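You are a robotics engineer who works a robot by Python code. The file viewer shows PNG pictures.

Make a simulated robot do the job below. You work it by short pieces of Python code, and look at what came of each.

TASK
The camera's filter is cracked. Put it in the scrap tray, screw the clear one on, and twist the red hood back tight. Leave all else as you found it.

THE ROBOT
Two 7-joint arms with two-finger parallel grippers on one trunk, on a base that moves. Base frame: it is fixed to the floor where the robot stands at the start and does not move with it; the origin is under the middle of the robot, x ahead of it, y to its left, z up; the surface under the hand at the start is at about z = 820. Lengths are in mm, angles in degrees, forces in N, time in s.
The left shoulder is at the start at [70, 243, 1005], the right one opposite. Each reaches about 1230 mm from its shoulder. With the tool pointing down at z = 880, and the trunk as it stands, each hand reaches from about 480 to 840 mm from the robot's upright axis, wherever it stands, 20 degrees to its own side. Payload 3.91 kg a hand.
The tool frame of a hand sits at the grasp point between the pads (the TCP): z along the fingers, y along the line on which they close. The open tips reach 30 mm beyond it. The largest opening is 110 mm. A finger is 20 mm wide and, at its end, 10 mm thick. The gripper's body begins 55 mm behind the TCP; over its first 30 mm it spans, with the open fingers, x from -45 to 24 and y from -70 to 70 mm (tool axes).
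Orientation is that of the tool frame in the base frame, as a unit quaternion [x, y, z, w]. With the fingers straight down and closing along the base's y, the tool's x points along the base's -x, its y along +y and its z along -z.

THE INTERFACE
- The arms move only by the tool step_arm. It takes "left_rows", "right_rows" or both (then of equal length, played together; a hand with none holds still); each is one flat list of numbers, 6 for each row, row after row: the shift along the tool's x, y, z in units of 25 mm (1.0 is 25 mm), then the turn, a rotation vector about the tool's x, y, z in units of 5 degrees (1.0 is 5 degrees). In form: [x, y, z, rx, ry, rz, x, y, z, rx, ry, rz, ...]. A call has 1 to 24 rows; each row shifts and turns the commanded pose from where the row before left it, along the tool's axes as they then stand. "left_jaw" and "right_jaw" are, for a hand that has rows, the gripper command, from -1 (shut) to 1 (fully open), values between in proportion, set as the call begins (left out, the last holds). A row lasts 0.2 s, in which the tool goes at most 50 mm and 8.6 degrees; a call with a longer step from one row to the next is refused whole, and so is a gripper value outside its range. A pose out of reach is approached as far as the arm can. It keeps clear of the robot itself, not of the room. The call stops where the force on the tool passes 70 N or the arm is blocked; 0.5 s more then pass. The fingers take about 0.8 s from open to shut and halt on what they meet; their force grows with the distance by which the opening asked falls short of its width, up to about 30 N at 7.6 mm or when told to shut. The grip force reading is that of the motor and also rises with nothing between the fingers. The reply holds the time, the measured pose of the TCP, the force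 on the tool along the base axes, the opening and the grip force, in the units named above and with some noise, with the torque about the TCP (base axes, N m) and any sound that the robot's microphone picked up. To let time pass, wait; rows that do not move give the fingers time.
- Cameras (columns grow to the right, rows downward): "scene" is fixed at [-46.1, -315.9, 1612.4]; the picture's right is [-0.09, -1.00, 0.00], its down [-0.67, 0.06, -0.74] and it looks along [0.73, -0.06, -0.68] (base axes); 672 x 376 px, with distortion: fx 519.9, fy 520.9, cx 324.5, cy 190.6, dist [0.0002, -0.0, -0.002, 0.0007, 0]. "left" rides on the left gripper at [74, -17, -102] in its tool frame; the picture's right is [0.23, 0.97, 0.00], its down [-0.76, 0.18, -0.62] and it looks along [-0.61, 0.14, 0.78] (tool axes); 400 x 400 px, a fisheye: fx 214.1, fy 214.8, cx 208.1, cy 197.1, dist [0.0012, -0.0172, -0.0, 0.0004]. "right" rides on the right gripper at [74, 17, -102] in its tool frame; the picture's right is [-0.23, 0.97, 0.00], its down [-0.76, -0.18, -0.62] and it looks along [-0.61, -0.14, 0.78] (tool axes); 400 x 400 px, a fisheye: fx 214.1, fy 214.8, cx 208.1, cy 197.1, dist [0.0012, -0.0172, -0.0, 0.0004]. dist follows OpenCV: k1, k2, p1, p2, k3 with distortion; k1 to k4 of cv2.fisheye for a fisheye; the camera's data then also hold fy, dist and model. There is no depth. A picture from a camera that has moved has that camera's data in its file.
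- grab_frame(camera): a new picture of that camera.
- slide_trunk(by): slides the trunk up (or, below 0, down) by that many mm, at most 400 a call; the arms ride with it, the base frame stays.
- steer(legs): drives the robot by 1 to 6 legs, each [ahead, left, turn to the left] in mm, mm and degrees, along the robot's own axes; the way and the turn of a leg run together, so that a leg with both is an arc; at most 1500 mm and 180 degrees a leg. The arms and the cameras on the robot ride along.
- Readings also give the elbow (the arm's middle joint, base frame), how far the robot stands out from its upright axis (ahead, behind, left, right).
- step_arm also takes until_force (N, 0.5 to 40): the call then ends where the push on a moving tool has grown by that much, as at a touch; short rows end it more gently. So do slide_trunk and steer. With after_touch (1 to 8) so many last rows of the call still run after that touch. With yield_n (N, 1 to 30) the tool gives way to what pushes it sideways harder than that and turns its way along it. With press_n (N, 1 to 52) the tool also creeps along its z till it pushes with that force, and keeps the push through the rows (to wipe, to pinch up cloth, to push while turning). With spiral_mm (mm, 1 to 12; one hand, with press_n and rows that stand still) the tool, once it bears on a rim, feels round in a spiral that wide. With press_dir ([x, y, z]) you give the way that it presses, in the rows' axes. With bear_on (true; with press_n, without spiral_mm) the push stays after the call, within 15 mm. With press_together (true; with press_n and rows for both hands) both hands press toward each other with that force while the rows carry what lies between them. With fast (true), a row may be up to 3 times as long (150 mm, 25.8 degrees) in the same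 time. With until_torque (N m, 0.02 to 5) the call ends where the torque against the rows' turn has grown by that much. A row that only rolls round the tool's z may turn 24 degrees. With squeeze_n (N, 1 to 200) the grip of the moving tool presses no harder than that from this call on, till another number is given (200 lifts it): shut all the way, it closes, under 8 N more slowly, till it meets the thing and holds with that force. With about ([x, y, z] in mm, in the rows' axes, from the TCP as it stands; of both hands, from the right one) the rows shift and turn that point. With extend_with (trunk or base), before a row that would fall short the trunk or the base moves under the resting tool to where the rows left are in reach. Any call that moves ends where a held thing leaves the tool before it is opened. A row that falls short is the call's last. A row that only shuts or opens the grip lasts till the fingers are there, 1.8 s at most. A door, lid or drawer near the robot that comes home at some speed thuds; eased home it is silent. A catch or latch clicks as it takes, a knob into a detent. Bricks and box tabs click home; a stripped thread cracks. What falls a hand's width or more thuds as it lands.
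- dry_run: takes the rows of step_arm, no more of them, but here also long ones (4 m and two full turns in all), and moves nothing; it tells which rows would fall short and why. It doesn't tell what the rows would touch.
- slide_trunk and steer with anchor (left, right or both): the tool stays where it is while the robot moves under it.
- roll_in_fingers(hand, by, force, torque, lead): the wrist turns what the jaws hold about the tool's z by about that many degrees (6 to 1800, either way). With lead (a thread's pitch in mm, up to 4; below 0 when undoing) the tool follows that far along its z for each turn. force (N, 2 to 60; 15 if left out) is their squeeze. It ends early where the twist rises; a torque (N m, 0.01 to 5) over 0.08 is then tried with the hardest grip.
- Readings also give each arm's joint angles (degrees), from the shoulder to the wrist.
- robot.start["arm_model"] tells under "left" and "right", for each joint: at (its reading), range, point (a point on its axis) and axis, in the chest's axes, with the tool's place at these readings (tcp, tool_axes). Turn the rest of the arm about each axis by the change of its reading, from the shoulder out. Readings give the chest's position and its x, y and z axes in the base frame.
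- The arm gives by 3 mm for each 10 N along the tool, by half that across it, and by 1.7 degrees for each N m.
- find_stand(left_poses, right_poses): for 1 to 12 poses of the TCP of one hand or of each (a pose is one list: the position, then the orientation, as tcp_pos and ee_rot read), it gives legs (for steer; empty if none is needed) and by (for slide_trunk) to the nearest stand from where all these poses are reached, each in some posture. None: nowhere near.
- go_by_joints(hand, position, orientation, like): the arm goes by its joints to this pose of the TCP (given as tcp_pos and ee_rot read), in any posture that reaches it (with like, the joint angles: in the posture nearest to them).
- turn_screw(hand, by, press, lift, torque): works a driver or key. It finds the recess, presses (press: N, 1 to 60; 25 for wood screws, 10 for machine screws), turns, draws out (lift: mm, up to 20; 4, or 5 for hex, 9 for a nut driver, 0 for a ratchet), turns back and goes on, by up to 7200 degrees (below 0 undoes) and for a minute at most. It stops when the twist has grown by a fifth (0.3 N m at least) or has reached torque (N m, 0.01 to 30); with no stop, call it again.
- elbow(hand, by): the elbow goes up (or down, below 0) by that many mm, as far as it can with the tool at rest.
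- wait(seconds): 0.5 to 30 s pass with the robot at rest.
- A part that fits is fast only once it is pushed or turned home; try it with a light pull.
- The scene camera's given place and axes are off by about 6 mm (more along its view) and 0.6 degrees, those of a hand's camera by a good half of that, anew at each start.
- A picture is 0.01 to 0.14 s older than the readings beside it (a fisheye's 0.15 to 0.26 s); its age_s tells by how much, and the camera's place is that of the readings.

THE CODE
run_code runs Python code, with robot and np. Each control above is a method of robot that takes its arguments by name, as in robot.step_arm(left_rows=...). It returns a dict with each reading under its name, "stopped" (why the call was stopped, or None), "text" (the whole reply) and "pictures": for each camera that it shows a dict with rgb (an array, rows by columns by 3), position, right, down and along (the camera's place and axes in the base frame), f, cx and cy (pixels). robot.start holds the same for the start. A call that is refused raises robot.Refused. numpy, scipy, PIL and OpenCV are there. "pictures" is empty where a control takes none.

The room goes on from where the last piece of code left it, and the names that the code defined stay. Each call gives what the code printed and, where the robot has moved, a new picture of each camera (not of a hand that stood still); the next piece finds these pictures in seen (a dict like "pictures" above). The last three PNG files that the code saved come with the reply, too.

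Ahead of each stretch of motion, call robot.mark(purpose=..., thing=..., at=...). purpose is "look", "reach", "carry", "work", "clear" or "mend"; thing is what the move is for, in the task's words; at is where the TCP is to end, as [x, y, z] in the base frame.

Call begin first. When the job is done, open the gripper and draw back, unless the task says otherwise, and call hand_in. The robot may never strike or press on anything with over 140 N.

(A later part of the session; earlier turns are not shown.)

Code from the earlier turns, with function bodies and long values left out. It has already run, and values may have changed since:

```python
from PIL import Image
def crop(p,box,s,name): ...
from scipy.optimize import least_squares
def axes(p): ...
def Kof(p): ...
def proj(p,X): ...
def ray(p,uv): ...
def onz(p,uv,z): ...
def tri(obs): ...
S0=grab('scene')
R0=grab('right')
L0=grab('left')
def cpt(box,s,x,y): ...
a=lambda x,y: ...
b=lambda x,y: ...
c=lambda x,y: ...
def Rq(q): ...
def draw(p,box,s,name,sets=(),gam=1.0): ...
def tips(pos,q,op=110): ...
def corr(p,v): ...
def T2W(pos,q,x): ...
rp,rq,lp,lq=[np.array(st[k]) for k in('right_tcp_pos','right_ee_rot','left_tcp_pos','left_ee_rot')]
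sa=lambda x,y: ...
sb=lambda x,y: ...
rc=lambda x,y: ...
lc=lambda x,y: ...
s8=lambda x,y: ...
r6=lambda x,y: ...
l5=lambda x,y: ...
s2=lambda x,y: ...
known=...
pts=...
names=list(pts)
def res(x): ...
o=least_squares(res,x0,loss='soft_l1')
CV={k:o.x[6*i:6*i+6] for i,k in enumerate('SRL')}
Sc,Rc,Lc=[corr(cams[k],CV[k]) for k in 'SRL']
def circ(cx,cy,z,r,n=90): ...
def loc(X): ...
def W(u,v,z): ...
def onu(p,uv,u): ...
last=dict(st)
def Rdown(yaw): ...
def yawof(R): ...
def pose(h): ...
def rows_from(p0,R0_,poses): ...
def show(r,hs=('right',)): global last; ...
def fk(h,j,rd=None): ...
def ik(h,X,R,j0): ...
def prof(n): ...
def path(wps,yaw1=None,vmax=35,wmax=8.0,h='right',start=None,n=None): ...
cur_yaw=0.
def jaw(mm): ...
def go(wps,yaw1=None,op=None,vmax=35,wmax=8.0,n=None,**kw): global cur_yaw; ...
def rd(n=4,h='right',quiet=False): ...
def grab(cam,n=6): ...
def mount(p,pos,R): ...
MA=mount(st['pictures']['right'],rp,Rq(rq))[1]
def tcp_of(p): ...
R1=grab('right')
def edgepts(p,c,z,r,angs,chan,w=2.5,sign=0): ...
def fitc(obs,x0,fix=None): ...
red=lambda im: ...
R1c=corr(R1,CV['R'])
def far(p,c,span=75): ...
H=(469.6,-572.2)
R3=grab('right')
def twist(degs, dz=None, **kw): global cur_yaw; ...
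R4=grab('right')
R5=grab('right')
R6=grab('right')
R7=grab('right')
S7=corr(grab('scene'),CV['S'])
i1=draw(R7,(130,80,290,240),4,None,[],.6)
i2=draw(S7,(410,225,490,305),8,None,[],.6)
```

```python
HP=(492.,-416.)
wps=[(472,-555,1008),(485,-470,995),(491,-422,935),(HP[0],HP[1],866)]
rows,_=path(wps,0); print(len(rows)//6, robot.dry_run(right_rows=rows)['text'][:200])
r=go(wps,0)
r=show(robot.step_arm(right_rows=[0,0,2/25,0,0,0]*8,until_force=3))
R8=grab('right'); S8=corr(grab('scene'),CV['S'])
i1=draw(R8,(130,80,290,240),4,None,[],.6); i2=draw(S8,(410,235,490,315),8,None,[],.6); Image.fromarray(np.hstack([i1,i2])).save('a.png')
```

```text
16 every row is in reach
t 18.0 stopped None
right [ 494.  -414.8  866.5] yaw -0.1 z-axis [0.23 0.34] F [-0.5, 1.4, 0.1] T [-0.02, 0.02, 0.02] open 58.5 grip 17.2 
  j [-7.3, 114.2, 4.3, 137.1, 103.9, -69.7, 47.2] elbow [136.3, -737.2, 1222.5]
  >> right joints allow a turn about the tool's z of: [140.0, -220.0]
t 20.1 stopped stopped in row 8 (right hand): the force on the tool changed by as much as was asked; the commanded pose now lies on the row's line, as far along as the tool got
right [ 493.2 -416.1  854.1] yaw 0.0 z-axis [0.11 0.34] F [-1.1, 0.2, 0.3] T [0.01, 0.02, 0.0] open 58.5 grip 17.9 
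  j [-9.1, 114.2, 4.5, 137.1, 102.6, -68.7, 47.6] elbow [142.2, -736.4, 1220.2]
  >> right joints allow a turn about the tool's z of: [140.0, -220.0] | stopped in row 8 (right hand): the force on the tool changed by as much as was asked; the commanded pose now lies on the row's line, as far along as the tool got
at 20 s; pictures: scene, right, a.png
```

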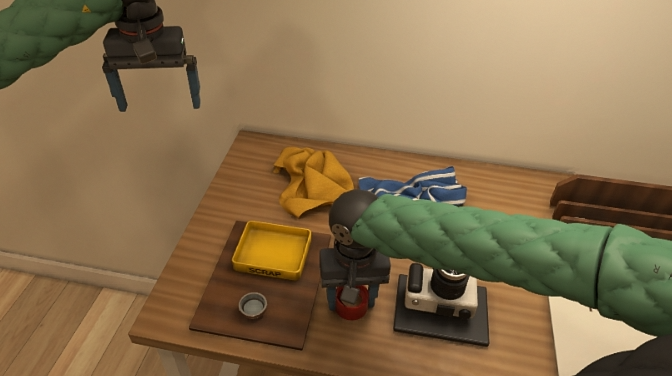

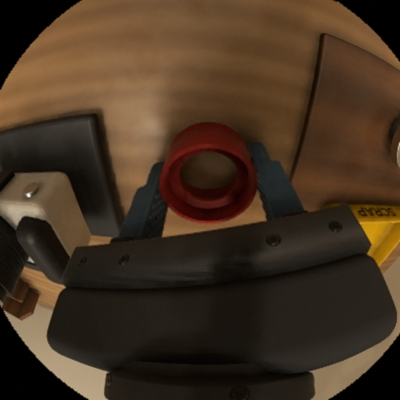

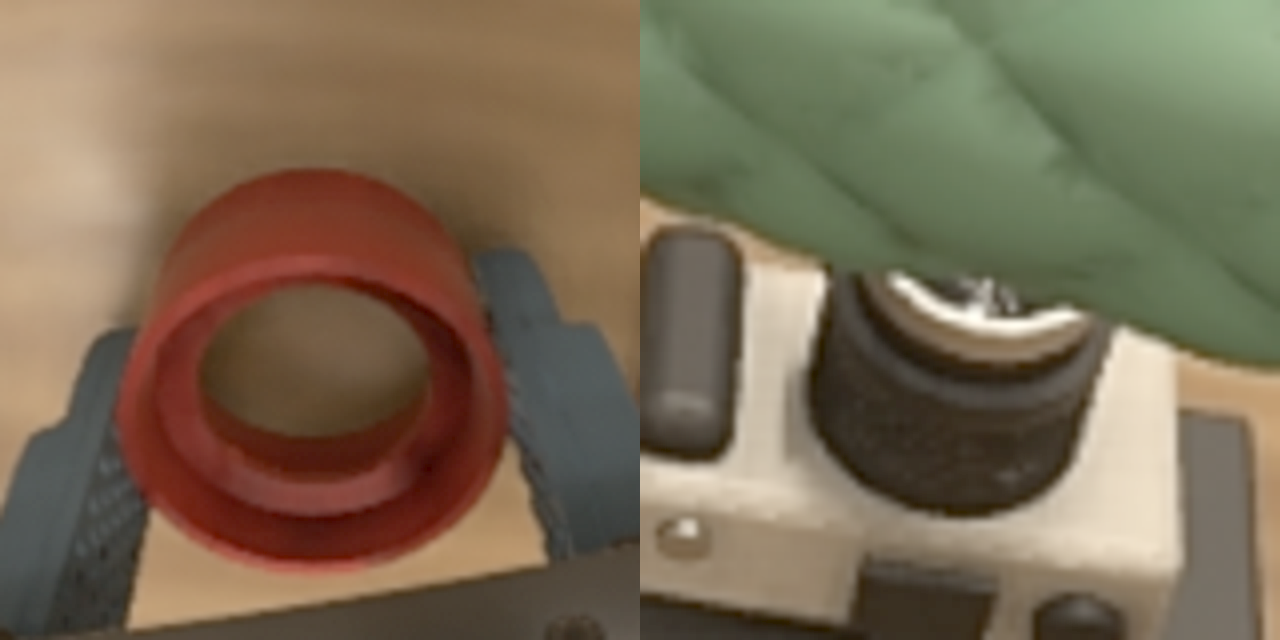

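```python
HOOD_SET=pose('right')[0].copy()
robot.mark(purpose='clear',thing='red hood',at=[493,-416,900])
r=show(robot.step_arm(right_rows=[0]*6,right_jaw=jaw(74)))
R9=grab('right')
robot.mark(purpose='reach',thing='cracked filter',at=[H[0],H[1],972])
wps=[(493,-417,900),(490,-440,975),(478,-520,1012),(H[0],H[1],1002)]
rows,_=path(wps,-140); print(len(rows)//6, robot.dry_run(right_rows=rows)['text'][:200])
r=go(wps,-140)
R10=grab('right',10); S10=corr(grab('scene',10),CV['S']); R10c=corr(R10,CV['R'])
sets=[(circ(*H,948,24.5),(0,255,0)),(circ(*H,932,28),(0,255,255))]
_=draw(R10c,(150,80,270,200),8,'a.png',[],.6); _=draw(S10,(415,240,495,310),12,'b.png',[],.6)
```

```text
t 20.8 stopped None
right [ 493.  -415.1  853. ] yaw 0.1 z-axis [-0.    0.23] F [-0.6, -0.2, -0.6] T [-0.01, 0.02, 0.0] open 74.1 grip 0.1 
  j [-9.1, 114.1, 4.3, 137.2, 102.6, -68.7, 47.6] elbow [143.8, -734.0, 1220.1]
  >> right joints allow a turn about the tool's z of: [140.0, -220.0]
21 every row is in reach
t 25.2 stopped None
right [ 470.3 -572.9 1001.1] yaw -140.1 z-axis [0.43 0.16] F [-0.3, -0.1, 0.2] T [0.01, -0.02, 0.0] open 74.1 grip 0.0 
  j [16.9, 135.0, -22.8, 125.4, 126.8, -66.5, 151.9] elbow [-6.5, -636.8, 1370.2]
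  >> right joints allow a turn about the tool's z of: [30.0, -340.0]
at 25 s; pictures: scene, right, a.png, b.png
```

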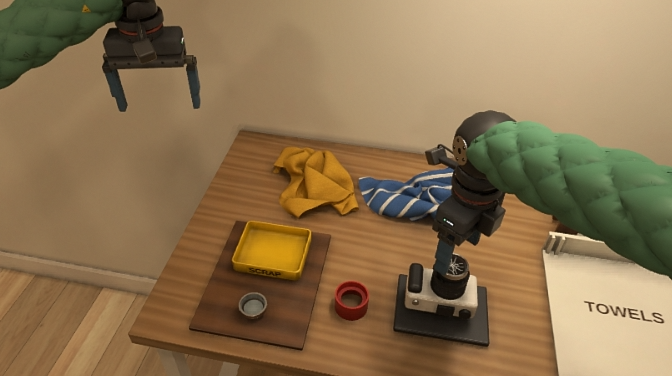

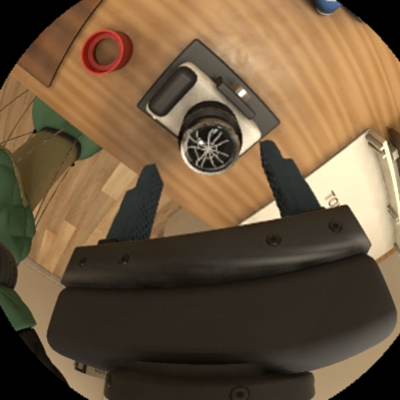

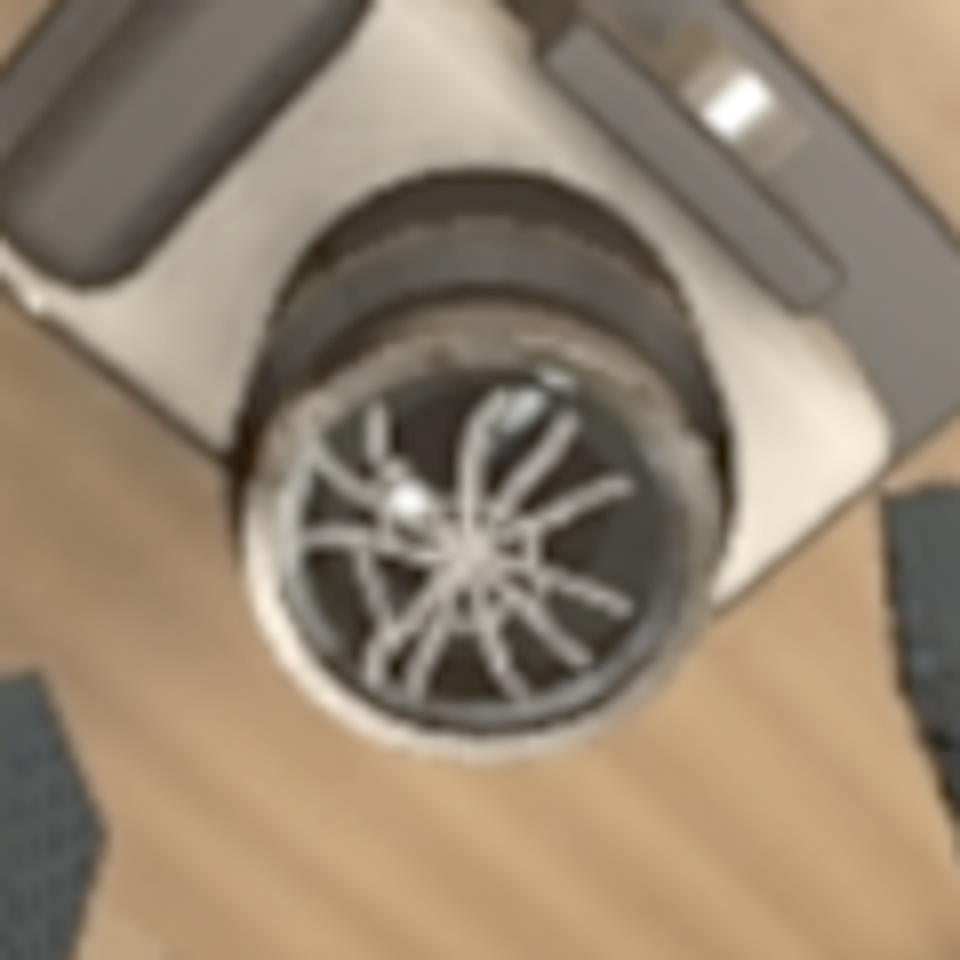

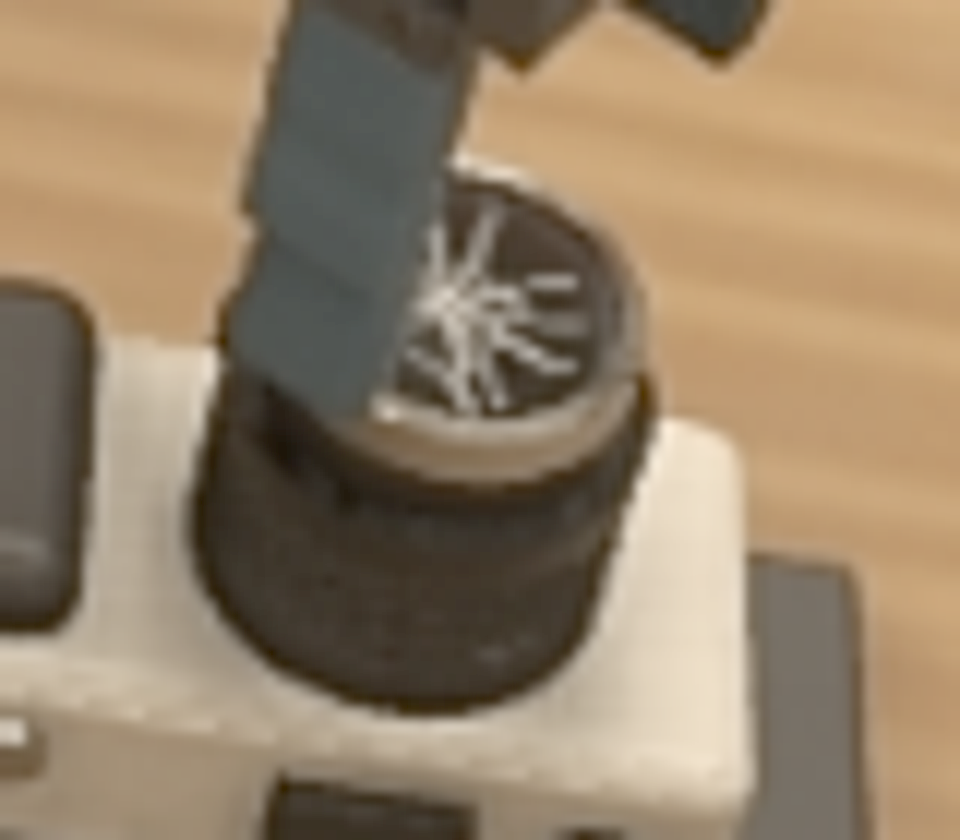

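```python
ra=lambda x,y: cpt((150,80),8,x,y); sb2=lambda x,y: cpt((415,240),12,x,y)
print('crack',tri([(S10,sb2(450,302)),(R10c,ra(467,555)),(Rc,c(412,520)),(R1c,cpt((110,40),5,497,515))]))
topR=np.array([ra(*q) for q in [(243,560),(262,650),(320,718),(400,755),(480,765),(570,752),(650,708),(703,635),(722,550)]])
topS=np.array([sb2(*q) for q in [(470,155),(530,172),(590,210),(630,262),(645,320),(620,385),(560,425),(480,440),(410,425)]])
x,e=fitc([(R10c,topR),(S10,topS)],[*H,948,23]); print('top',x,e)
for nm,p,U in [('botS',S10,[sb2(*q) for q in [(380,458),(440,482),(500,485),(570,462),(620,420)]]),('botR',R10c,[ra(*q) for q in [(300,385),(350,335),(420,305),(490,298),(570,312),(640,355),(690,420)]])]:
    print(nm,fitc([(p,np.array(U))],[x[0],x[1],940,x[3]],{0:x[0],1:x[1],3:x[3]}))
sets=[(circ(x[0],x[1],x[2],x[3]),(0,255,0)),(circ(x[0],x[1],x[2]-10,x[3]),(0,255,255)),(circ(x[0],x[1],930,28),(255,255,0)),(circ(x[0],x[1],895,28),(255,0,255))]
_=draw(R10c,(150,80,270,200),8,'a.png',sets,.5); _=draw(S10,(415,240,495,310),12,'b.png',sets,.4);_=draw(S8,(415,240,495,310),12,'c.png',sets,.4)
```

```text
crack (array([ 469.71, -571.79,  947.  ]), [0.7199533163845859, 1.3389275668425666, 0.6723061323674155, 0.4439648078563239])
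top [ 470.17 -573.85  947.89   24.29] 0.7631926655582025
botS (array([ 470.17, -573.85,  938.13,   24.29]), 0.5343752936485476)
botR (array([ 470.17, -573.85,  937.37,   24.29]), 0.5511762705155813)
at 25 s; pictures: a.png, b.png, c.png
```

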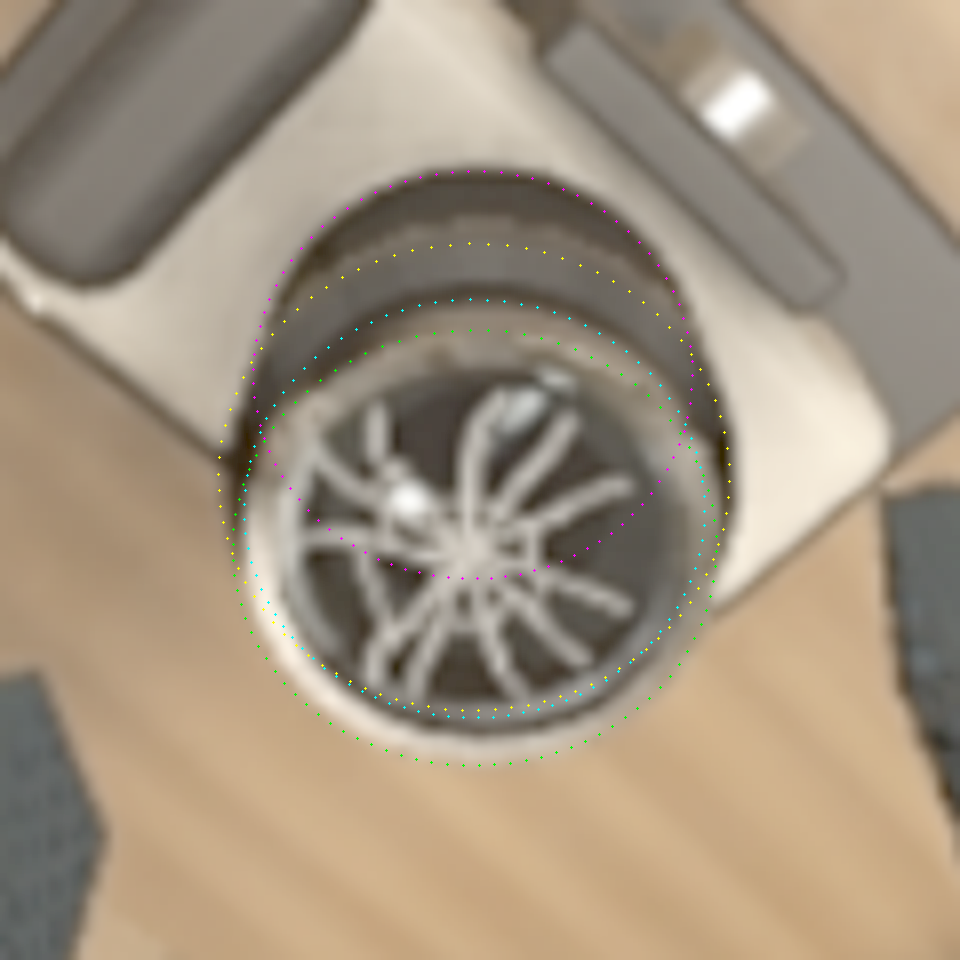

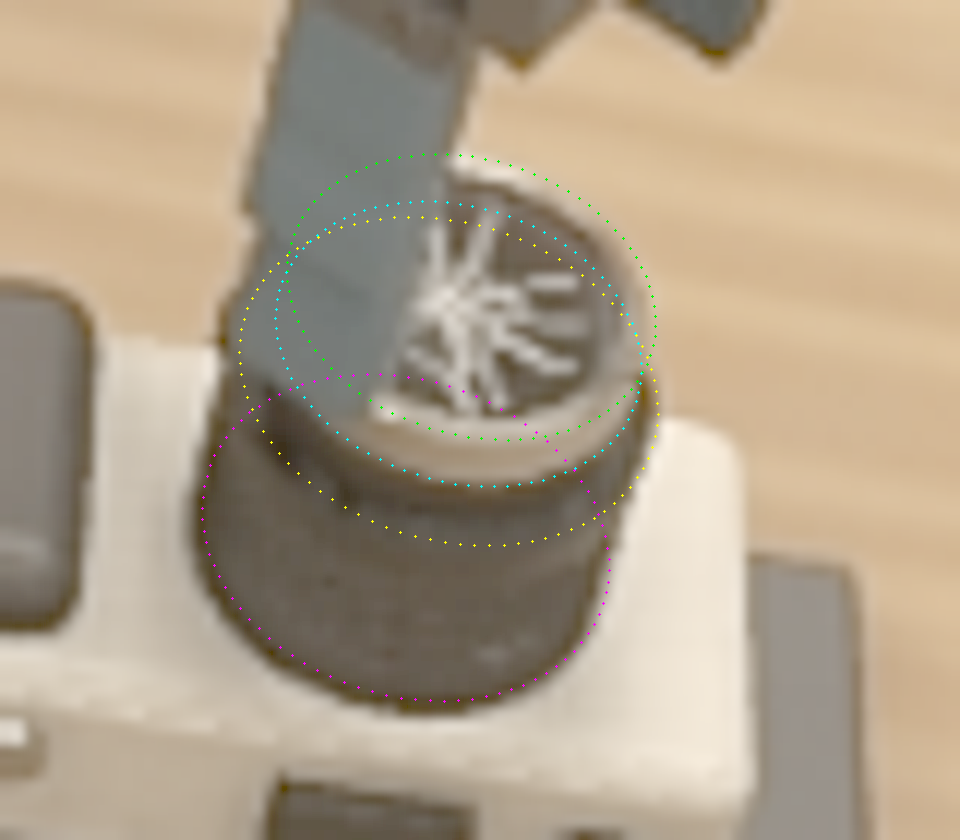

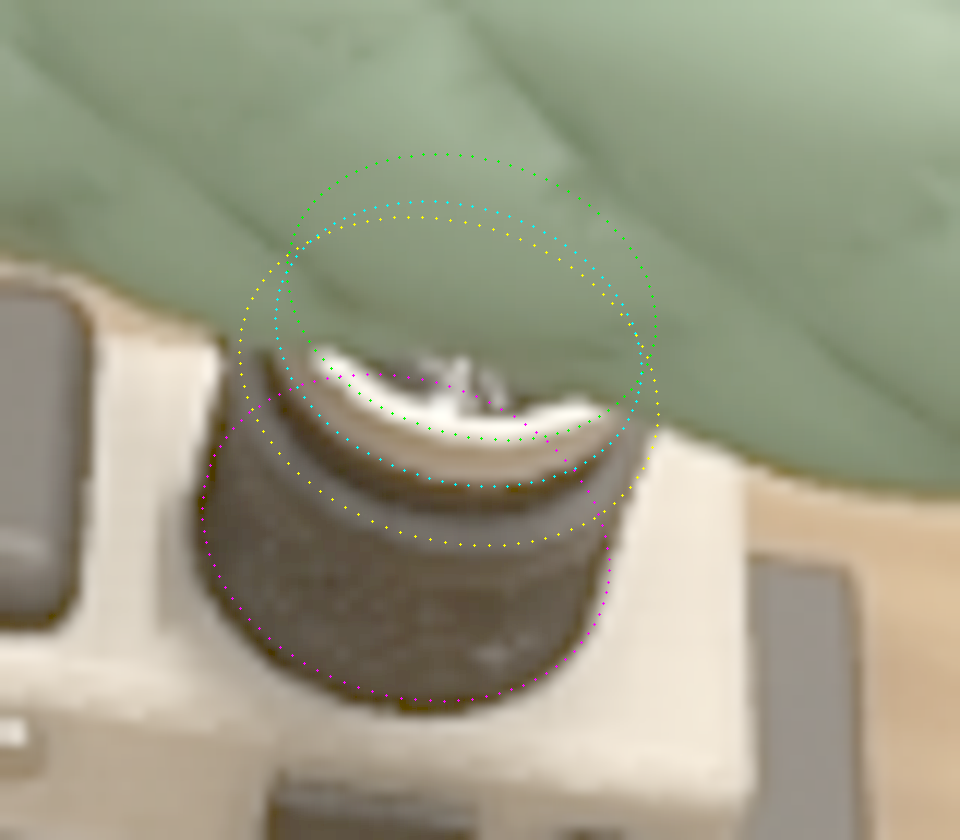

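```python
# refine the right camera's mount: stand corners seen from many hand poses + fingertips + centred hood
views={'R0':R0,'R1':R1,'R3':R3,'R4':R4,'R5':R5,'R6':R6,'R7':R7,'R10':R10}
MC={n:X for n,X in zip(names,o.x[18:].reshape(-1,3))} if len(o.x)>30 else None
ims=[]
for n in ['R1','R4','R5','R7','R10','R8']:
    p=corr(globals()[n],CV['R']); row=[]
    for k in ['matNL','matNR','matFL','matFR']:
        u=proj(p,MC[k])[0]; bx=(int(u[0])-10,int(u[1])-10,int(u[0])+10,int(u[1])+10)
        row.append(draw(p,bx,10,None,[(MC[k],(0,255,0))],.6))
    ims.append(np.vstack(row))
Image.fromarray(np.hstack(ims)).save('a.png')
print(fitc([(R10c,topR)],[*H,948,24],{2:948}),fitc([(R10c,topR)],[*H,948,24],{3:24}))
```

```text
(array([ 470.12, -574.59,  948.  ,   24.24]), 0.2594193143860037) (array([ 470.81, -574.23,  949.59,   24.  ]), 0.25685421681915327)
at 25 s; pictures: a.png
```

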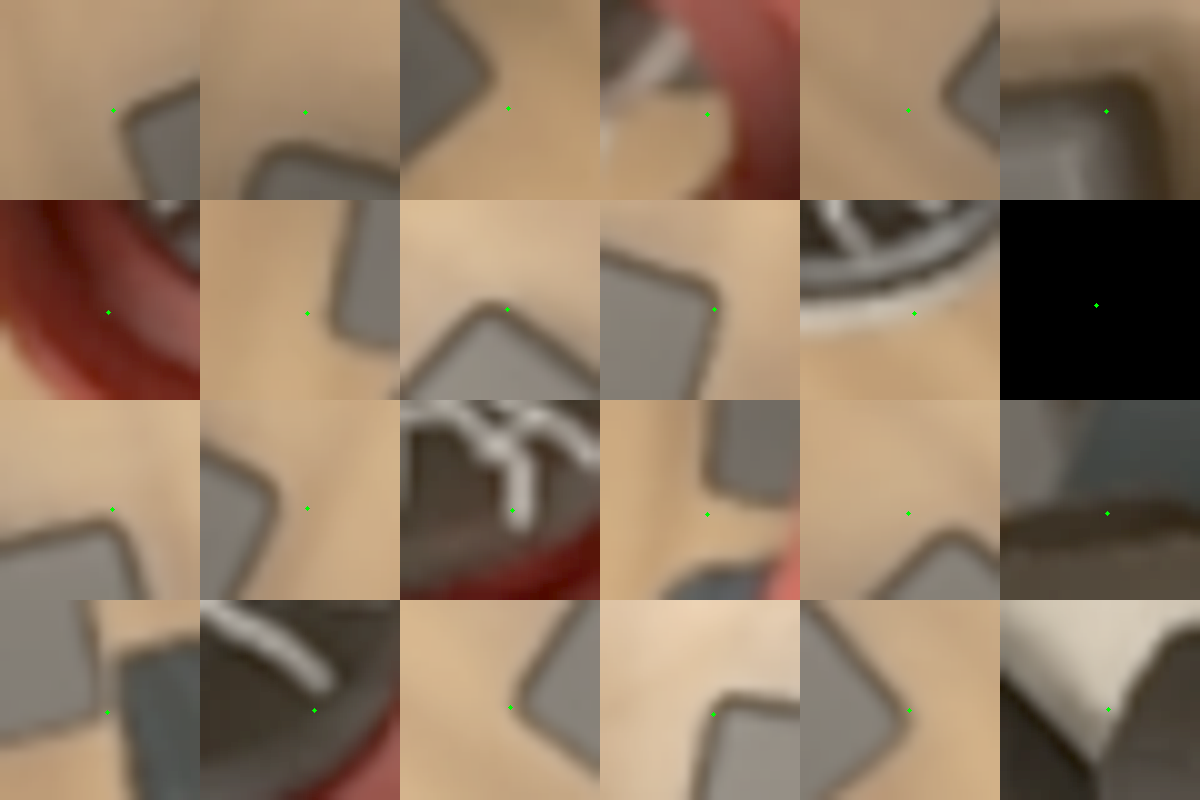

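```python
vn=['R1','R4','R5','R7','R10','R8']; kn=['matNL','matNR','matFL','matFR']
clicks={(0,0):(118,119),(1,0):(272,140),(2,0):(500,75),(4,0):(935,96),(5,0):(1142,76),(1,1):(328,342),(2,1):(490,295),(3,1):(724,287),
 (0,2):(120,517),(1,2):(284,488),(3,2):(701,492),(4,2):(953,522),(0,3):(104,716),(2,3):(509,705),(3,3):(718,688),(4,3):(914,720)}
pts2={k:list(v) for k,v in pts.items()}
for (i,j),(X_,Y_) in clicks.items():
    p=corr(globals()[vn[i]],CV['R']); u=proj(p,MC[kn[j]])[0]
    pts2[kn[j]].append((vn[i],cpt((int(u[0])-10,int(u[1])-10),10,X_-200*i,Y_-200*j)))
cr4=lambda x,y: cpt((130,80),4,x,y)
pts2['crack']+=[('R1',cpt((110,40),5,497,515)),('R10',ra(467,555)),('R3',cr4(303,361)),('R4',cr4(313,358)),('R5',cr4(319,355)),('R6',cr4(953-640,349))]
allv={'S':S0,'R':R0,'L':L0,'R1':R1,'R3':R3,'R4':R4,'R5':R5,'R6':R6,'R7':R7,'R8':R8,'R10':R10}
hv=[k for k in allv if k!='S']
r5=lambda x,y: cpt((110,70),5,x,y)
hoodtopR3=np.array([cr4(*q) for q in [(118,420),(135,490),(180,538),(245,565),(315,573),(385,562),(450,527),(492,472),(506,410)]])
hoodbotR3=np.array([cr4(*q) for q in [(178,245),(215,200),(265,174),(312,167),(365,174),(420,205),(455,250)]])
def cams_of(x):
    C={'S':corr(S0,x[:6])}
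    for i,k in enumerate(hv):
        C[k]=corr(corr(allv[k],x[18+6*i:24+6*i]),x[12:18] if k=='L' else x[6:12])
    return C
MPt=np.array([73.5,17.5,-101.3])
def toolcam(v): 
    return corr(dict(R0,position=MPt,right=MA[0],down=MA[1],along=MA[2]),v)
nb=18+6*len(hv)
def res2(x):
    C=cams_of(x); r=[]
    for k,X,u in known:
        if k=='R': r+=list((proj(toolcam(x[6:12]),(X-rp)@Rq(rq))[0]-u)/1.0)
        else: r+=list((proj(C[k],X)[0]-u)/1.0)
    Xs=dict(zip(names,x[nb:nb+3*len(names)].reshape(-1,3)))
    for n in names:
        for k,u in pts2[n]: r+=list((proj(C[k],Xs[n])[0]-u)/0.5)
    for g in (kn,['bNR','bNL','bFR','bFL'],['tFL','tFR','tNL','tNR']):
        z=np.array([Xs[n][2] for n in g]); r+=list((z-z.mean())/0.3)
    hz,hr,hb,fx,fy,fz,fr=x[-7:]
    T=toolcam(x[6:12])
    r+=list((np.linalg.norm(onz(T,hoodtopR3,hz)[:,:2],axis=1)-hr)/.5)+list((np.linalg.norm(onz(T,hoodbotR3,hb)[:,:2],axis=1)-hr)/.5)+[(hr-29.6)/.4]
    for p,U in((C['R10'],topR),(C['S'],topS)): r+=list((np.linalg.norm(onz(p,U,fz)[:,:2]-[fx,fy],axis=1)-fr)/.6)
    r+=[(fx-470.1)/.5,(fy+572.6)/.5]
    r+=list(x[:3]/7)+list(x[3:6]/.5)+list(x[6:9]/2.5)+list(x[9:12]/.35)+list(x[12:15]/2.5)+list(x[15:18]/.35)
    r+=list((x[18:nb].reshape(-1,6)/[.7,.7,.7,.17,.17,.17]).ravel())
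    return np.array(r)
x0=np.r_[o.x[:18],np.zeros(6*len(hv)),o.x[18:],[1,29.5,36,470,-572.6,948,24]]
o2=least_squares(res2,x0,loss='soft_l1'); x=o2.x
print(x[:18].reshape(3,6)); print(dict(zip(hv,np.round(x[18:nb].reshape(-1,6),2).tolist()))); print(np.std(res2(x)),np.abs(res2(x)).max())
for n,X in zip(names,x[nb:nb+3*len(names)].reshape(-1,3)): print(n,X)
print('hood top/r/bottom in tool, filter',x[-7:])
```

```text
[[-1.21 -2.91  8.51  0.78 -0.42 -0.04]
 [ 0.17  0.51 -0.82  0.04  0.02  0.06]
 [ 2.68  1.05  0.45  0.19 -0.2  -0.28]]
{'R': [-0.27, 0.23, -0.14, 0.02, -0.0, 0.02], 'L': [0.15, 0.08, 0.03, 0.04, -0.04, -0.05], 'R1': [0.09, -0.53, -0.09, -0.05, -0.07, -0.03], 'R3': [0.38, 0.59, 0.06, 0.07, -0.05, -0.01], 'R4': [-0.07, -0.09, -0.33, -0.12, 0.25, -1.4], 'R5': [0.1, 0.21, 0.14, 0.07, 0.07, -0.13], 'R6': [0.79, -0.06, -0.01, -0.01, -0.09, -0.01], 'R7': [-0.21, 0.06, 0.75, 0.09, -0.01, 0.13], 'R8': [-0.54, 0.31, -0.14, 0.03, 0.07, 0.05], 'R10': [-1.32, -0.61, -0.4, -0.09, 0.01, 0.26]}
0.8482027912107641 8.216289176973682
crack [ 469.86 -571.86  945.38]
matNL [ 434.53 -480.46  825.59]
matNR [ 392.52 -634.67  825.7 ]
matFL [ 549.54 -512.65  825.59]
matFR [ 505.81 -666.18  825.68]
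button [ 450.74 -515.18  877.64]
filter [ 493.32 -241.82  843.56]
bNR [ 413.05 -323.42  821.91]
bNL [ 469.09 -130.52  821.95]
bFR [ 661.39 -395.33  821.92]
bFL [ 716.13 -203.17  821.97]
tFL [ 684.84 -233.13  852.02]
tFR [ 651.24 -352.23  851.97]
tNL [ 584.87 -204.88  851.98]
tNR [ 550.27 -325.54  852.03]
tableFL [1043.73 -201.71  810.37]
ytip [ 712.99 -333.46  824.74]
hood top/r/bottom in tool, filter [   0.77   29.22   37.6   470.1  -573.    946.74   24.64]
at 25 s; pictures: none, as the robot has not moved
```

```python
CV={'S':x[:6].copy(),'R':x[6:12].copy(),'L':x[12:18].copy()}; MC=dict(zip(names,x[nb:nb+3*len(names)].reshape(-1,3)))
TC=toolcam(CV['R']); H=(470.1,-572.7)
def rel(dw,n=4,**kw):
    # straight relative move given in base axes, orientation kept
    d=np.array(dw,float)@Rdown(cur_yaw); s=np.diff(np.r_[0,prof(n)]); rows=[]
    for k in s: rows+=list(d*k/25)+[0,0,0]
    return show(robot.step_arm(right_rows=[float(v) for v in rows],**kw))
print(tcp_of(R10)[0], pose('right')[0])
robot.mark(purpose='reach',thing='cracked filter',at=[H[0],H[1],969])
r=rel([0,0.2,969-1001.0],n=5,right_jaw=jaw(64))
R11=grab('right',10); S11=corr(grab('scene',10),CV['S'])
def tdraw(p,box,s,name,sets,gam=.6): return draw(dict(TC,rgb=p['rgb']),box,s,name,sets,gam)
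def ttips(op): return np.array([[x,sy*(op/2+t),30] for sy in(-1,1) for x in(-10,10) for t in (0,10)])
_=tdraw(R11,(140,95,290,215),7,'a.png',[(circ(0,0,22,24.5),(0,255,0)),(circ(0,0,32,24.5),(0,255,255)),(ttips(last['right_opening']),(255,255,0))])
_=draw(S11,(415,240,495,310),12,'b.png',[],.5)
```

```text
[ 469.43 -574.37 1000.78] [ 470.3 -572.9 1001.1]
t 26.6 stopped None
right [ 469.  -571.7  971.2] yaw -140.1 z-axis [ 0.08 -0.22] F [-0.1, -0.9, -0.4] T [0.02, -0.02, -0.01] open 64.2 grip 0.0 
  j [15.2, 134.0, -24.1, 126.8, 124.1, -63.6, 153.3] elbow [10.5, -643.7, 1364.9]
  >> right joints allow a turn about the tool's z of: [30.0, -340.0]
at 27 s; pictures: scene, right, a.png, b.png
```

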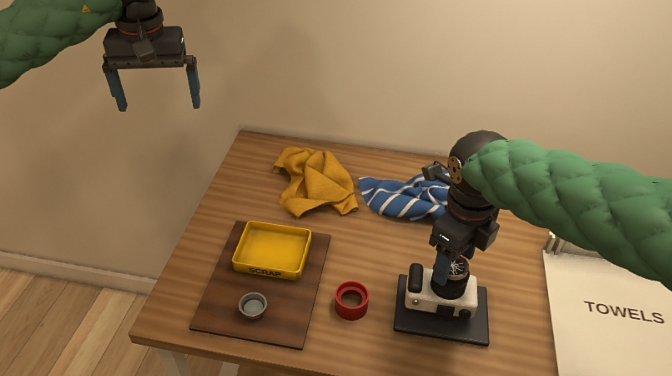

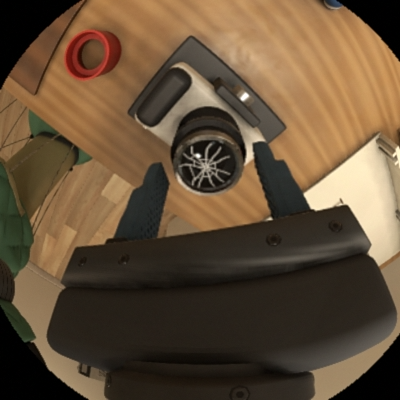

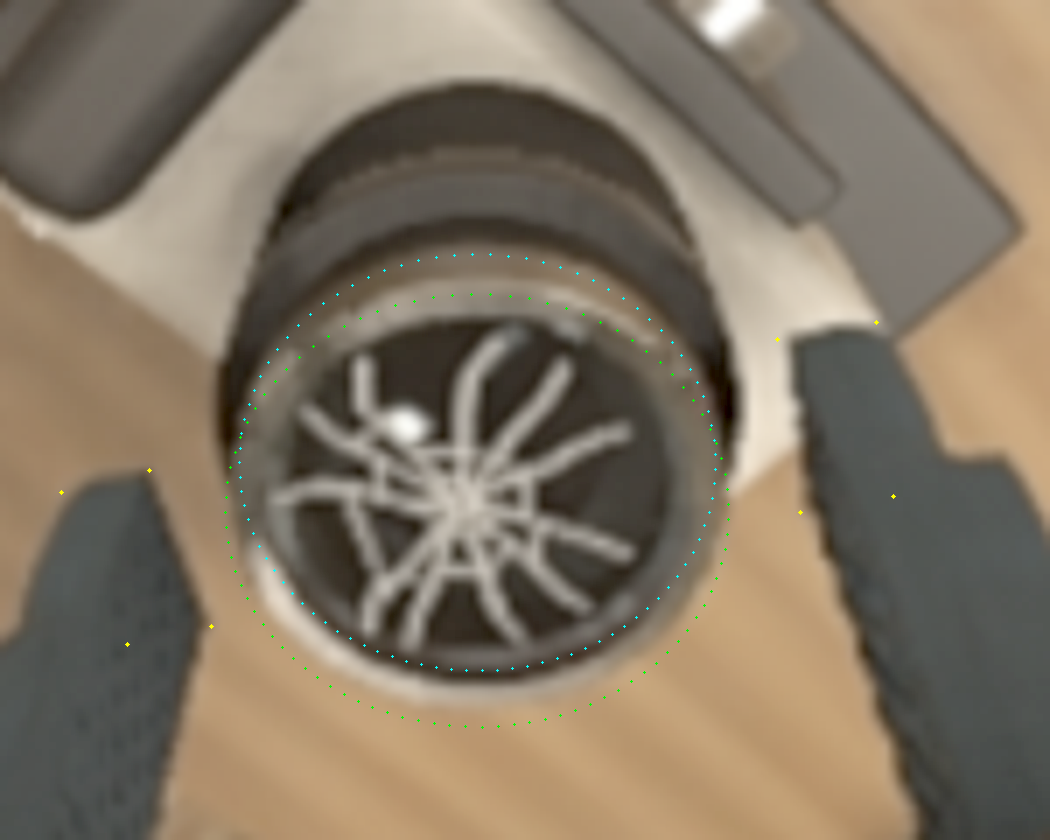

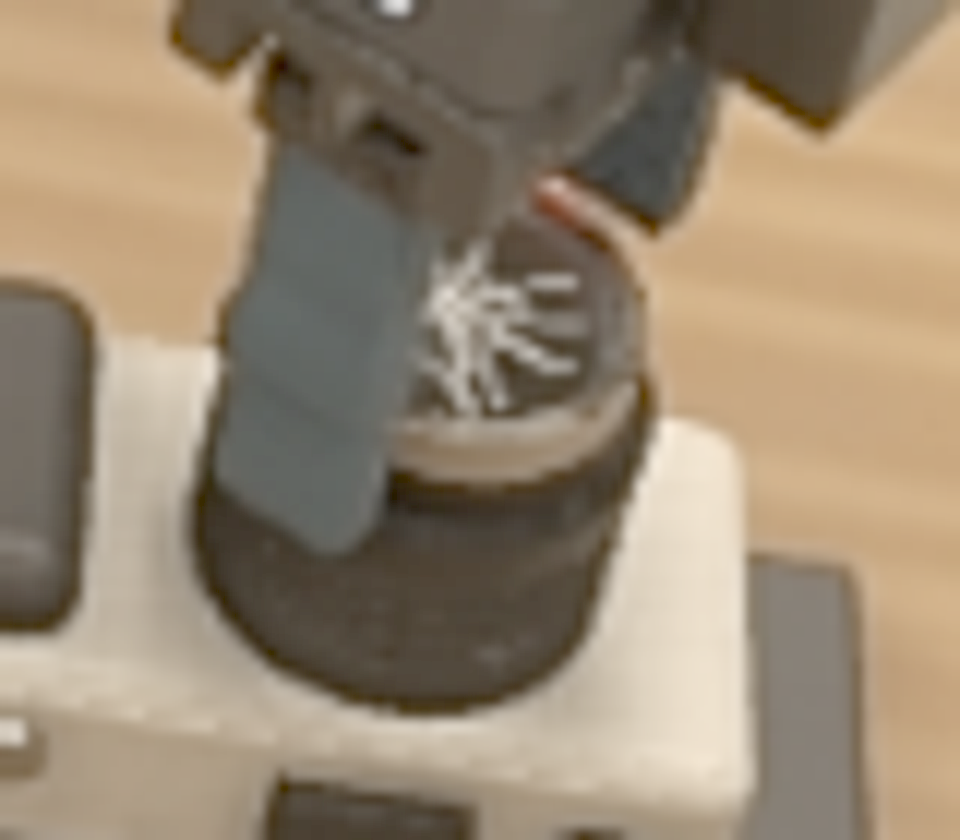

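```python
t7=lambda x,y: cpt((140,95),7,x,y)
U=np.array([t7(*q) for q in [(232,480),(245,570),(290,640),(370,688),(480,708),(580,688),(665,632),(715,550),(729,470)]])
for z in (23,24,25,26,27): print(z,fitc([(TC,U)],[0,0,z,24.3],{2:z}))
Ub=np.array([t7(*q) for q in [(275,345),(330,285),(400,252),(475,242),(560,256),(630,295),(685,355)]])
for z in (33,35,37): print('bot',z,fitc([(TC,Ub)],[0,0,z,24.3],{2:z}))
print('crack centre',[ (z,onz(TC,[t7(462,497)],z)[0][:2]) for z in (24,25,26,27)])
print('expected crack offset in tool',(MC['crack']-[H[0],H[1],0])@Rdown(-140))
print(tcp_of(R11)[0])
```

```text
23 (array([ 1.35,  0.3 , 23.  , 24.18]), 0.26405801511929344)
24 (array([ 0.77,  0.16, 24.  , 24.37]), 0.2662058755142628)
25 (array([ 0.19,  0.02, 25.  , 24.57]), 0.26835398167580093)
26 (array([-0.38, -0.12, 26.  , 24.76]), 0.27050373489114754)
27 (array([-0.96, -0.26, 27.  , 24.95]), 0.27265484848439436)
bot 33 (array([ 1.43,  0.19, 33.  , 23.95]), 0.09915139450780161)
bot 35 (array([ 0.36, -0.07, 35.  , 24.31]), 0.10061755112338046)
bot 37 (array([-0.71, -0.33, 37.  , 24.66]), 0.10208370755201984)
crack centre [(24, array([ 2.66, -0.85])), (25, array([ 2.1, -1. ])), (26, array([ 1.54, -1.15])), (27, array([ 0.98, -1.29]))]
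expected crack offset in tool [   0.36   -0.8  -945.38]
[ 470.46 -573.7   971.9 ]
at 27 s; pictures: none, as the robot has not moved
```

```python
r=show(robot.step_arm(right_rows=[0.3/25,0,3/25,0,0,0]+[0]*6*5,right_jaw=-1,squeeze_n=18))
R12=grab('right',8)
if 44<last['right_opening']<51 and last['right_grip_force']>10:
    robot.mark(purpose='work',thing='cracked filter',at=[H[0],H[1],969])
    r=twist([-2,-3,-4,-5,-6,-7,-7,-6],until_torque=0.7)
R13=grab('right',8)
sets=[(circ(0,0,22,24.5),(0,255,0)),(circ(0,0,32,24.5),(0,255,255))]
Image.fromarray(np.hstack([tdraw(p,(150,100,270,215),5,None,sets) for p in(R12,R13)])).save('a.png')
```

```text
t 27.9 stopped None
right [ 470.3 -572.   966.8] yaw -140.1 z-axis [0. 0.] F [-0.3, -1.0, -0.3] T [-0.02, -0.03, -0.02] open 47.9 grip 16.0 
  j [14.9, 133.8, -24.1, 126.8, 124.0, -63.6, 153.4] elbow [6.3, -642.9, 1366.8]
  >> right joints allow a turn about the tool's z of: [30.0, -340.0]
t 30.4 stopped None
right [ 470.  -572.9  968.7] yaw -100.4 z-axis [ 0.07 -0.09] F [-0.4, -0.3, 5.2] T [0.01, -0.02, -0.08] open 47.9 grip 16.8 
  j [20.2, 126.2, -23.1, 126.7, 118.3, -71.2, 118.7] elbow [-4.8, -685.6, 1306.9]
  >> right joints allow a turn about the tool's z of: [70.0, -300.0]
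at 30 s; pictures: scene, right, a.png
```

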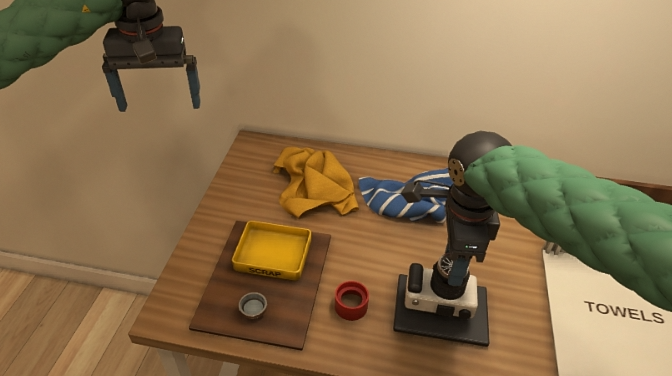

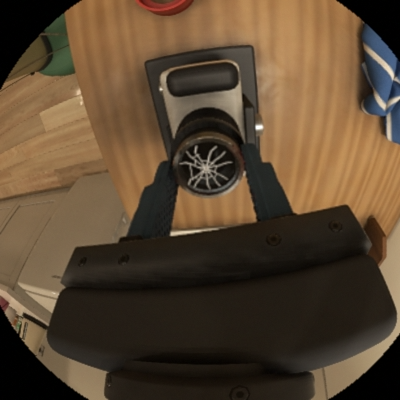

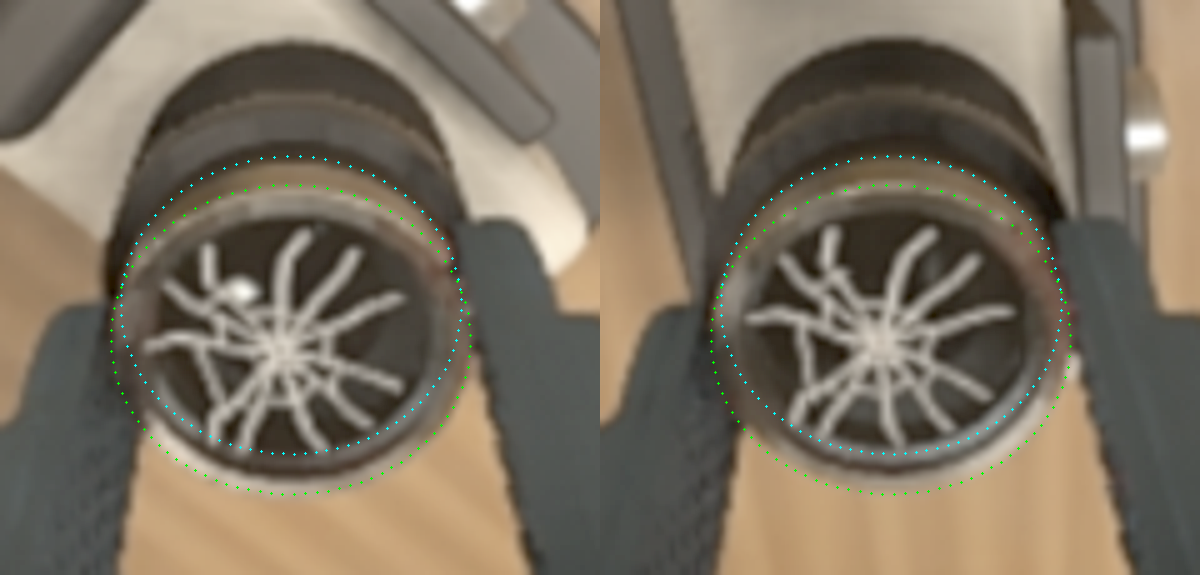

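```python
r=twist([-8,-15,-20,-21,-21,-21,-20,-16,-8],until_torque=0.5,press_n=2.5,press_dir=[0,0,-1])
R14=grab('right',8); print(cur_yaw)
Image.fromarray(np.hstack([tdraw(p,(150,100,270,215),5,None,sets) for p in(R13,R14)])).save('a.png')
```

```text
t 32.8 stopped None
right [ 468.5 -572.5  972. ] yaw 50.2 z-axis [0.06 0.15] F [4.8, 2.7, -3.6] T [0.18, -0.04, 0.01] open 47.9 grip 17.1 
  j [38.0, 108.8, -27.4, 126.8, 108.6, -90.2, -23.4] elbow [-0.2, -758.8, 1150.7]
  >> right joints allow a turn about the tool's z of: [220.0, -150.0]
50
at 33 s; pictures: scene, right, a.png
```

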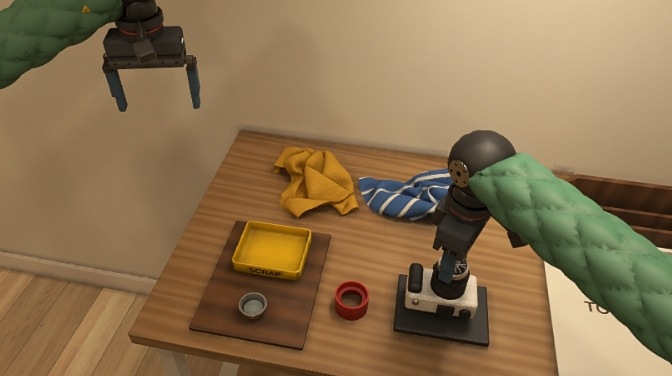

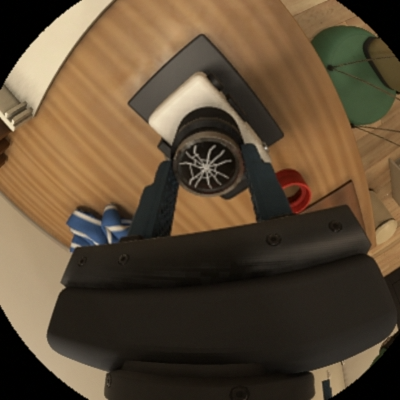

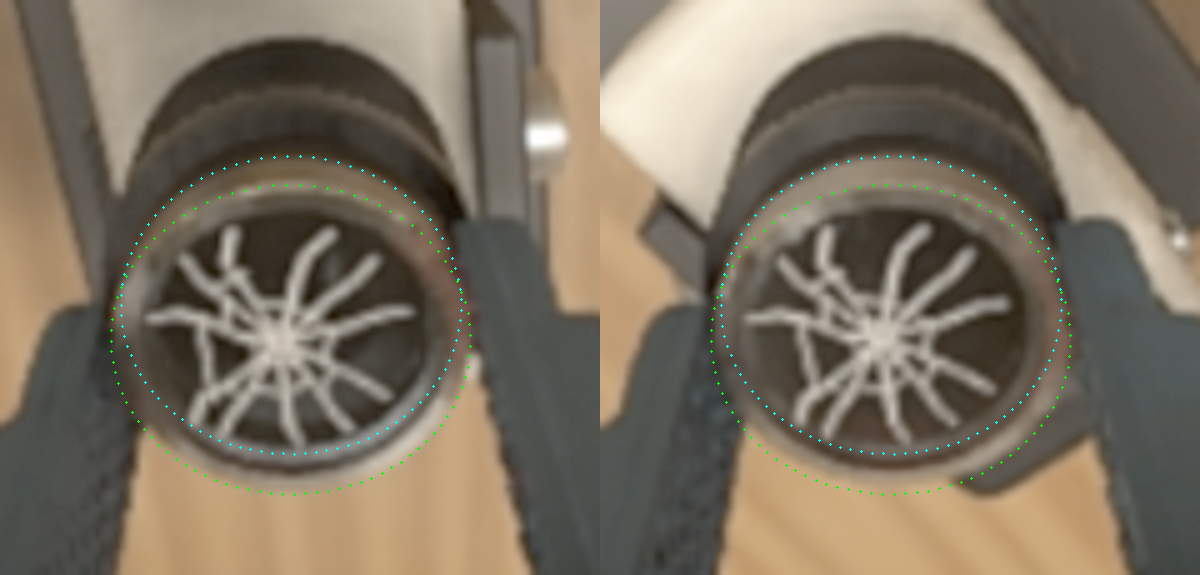

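```python
r=twist([-8,-15,-20,-21,-21,-21,-17,-11,-6],until_torque=0.5,press_n=2.5,press_dir=[0,0,-1])
R15=grab('right',8); print(cur_yaw)
Image.fromarray(np.hstack([tdraw(p,(150,100,270,215),5,None,sets) for p in(R14,R15)])).save('a.png')
```

```text
t 35.3 stopped None
right [ 469.8 -573.8  971.8] yaw -170.1 z-axis [-0.13  0.22] F [-2.0, 3.1, -0.6] T [-0.07, -0.07, -0.02] open 47.9 grip 17.3 
  j [48.0, 103.9, -33.7, 126.6, 106.3, -96.1, -161.6] elbow [9.8, -773.5, 1102.1]
  >> right joints allow a turn about the tool's z of: [360.0, -10.0]
190
at 35 s; pictures: scene, right, a.png
```

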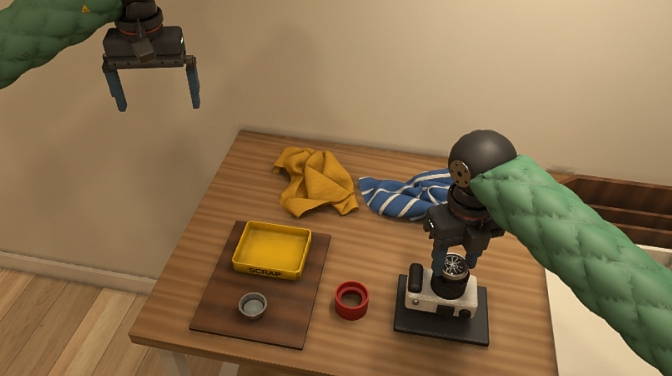

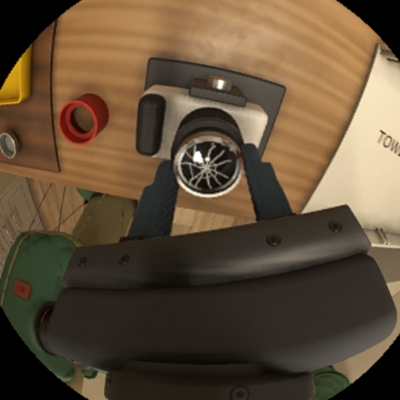

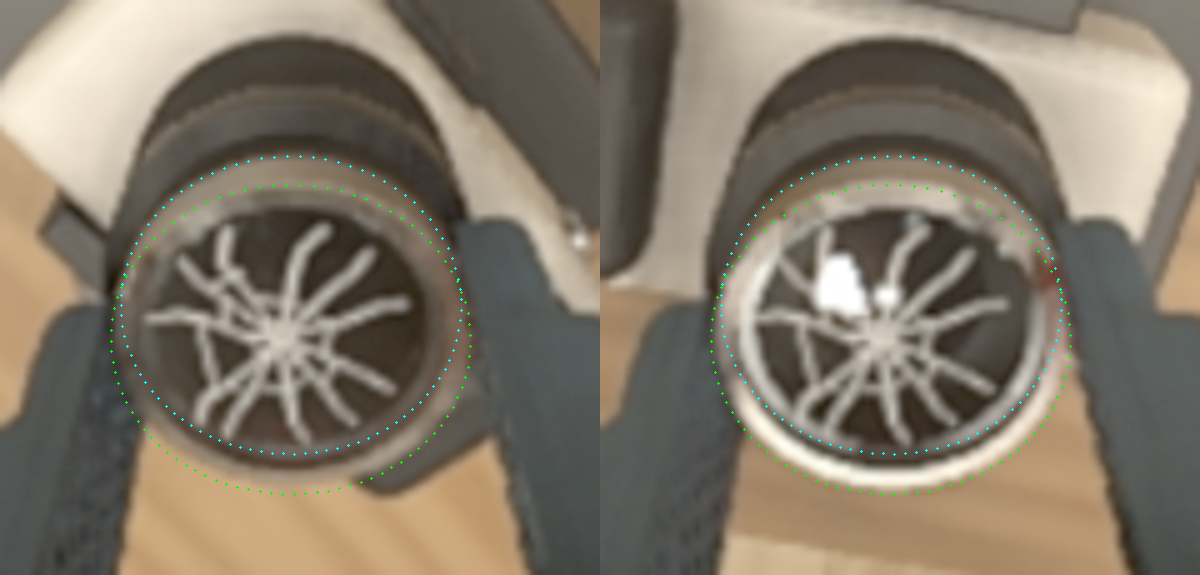

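```python
r=show(robot.step_arm(right_rows=[0,0,-1.5/25,0,0,0]*2+[0,0,-3/25,0,0,0]*3,until_force=4))
R16=grab('right',8)
Image.fromarray(np.hstack([tdraw(p,(150,100,270,215),5,None,sets) for p in(R15,R16)])).save('a.png')
```

```text
t 36.4 stopped stopped in row 3 (right hand): the force on the tool changed by as much as was asked; the commanded pose now lies on the row's line, as far along as the tool got
right [ 469.8 -573.7  971.8] yaw -170.0 z-axis [-0.24  0.09] F [-1.9, 0.4, -1.0] T [-0.06, -0.01, 0.0] open 47.9 grip 18.1 
  j [48.0, 103.8, -33.6, 126.6, 106.3, -96.3, -161.5] elbow [14.0, -773.1, 1103.5]
  >> right joints allow a turn about the tool's z of: [360.0, -10.0] | stopped in row 3 (right hand): the force on the tool changed by as much as was asked; the commanded pose now lies on the row's line, as far along as the tool got
at 36 s; pictures: scene, a.png
```

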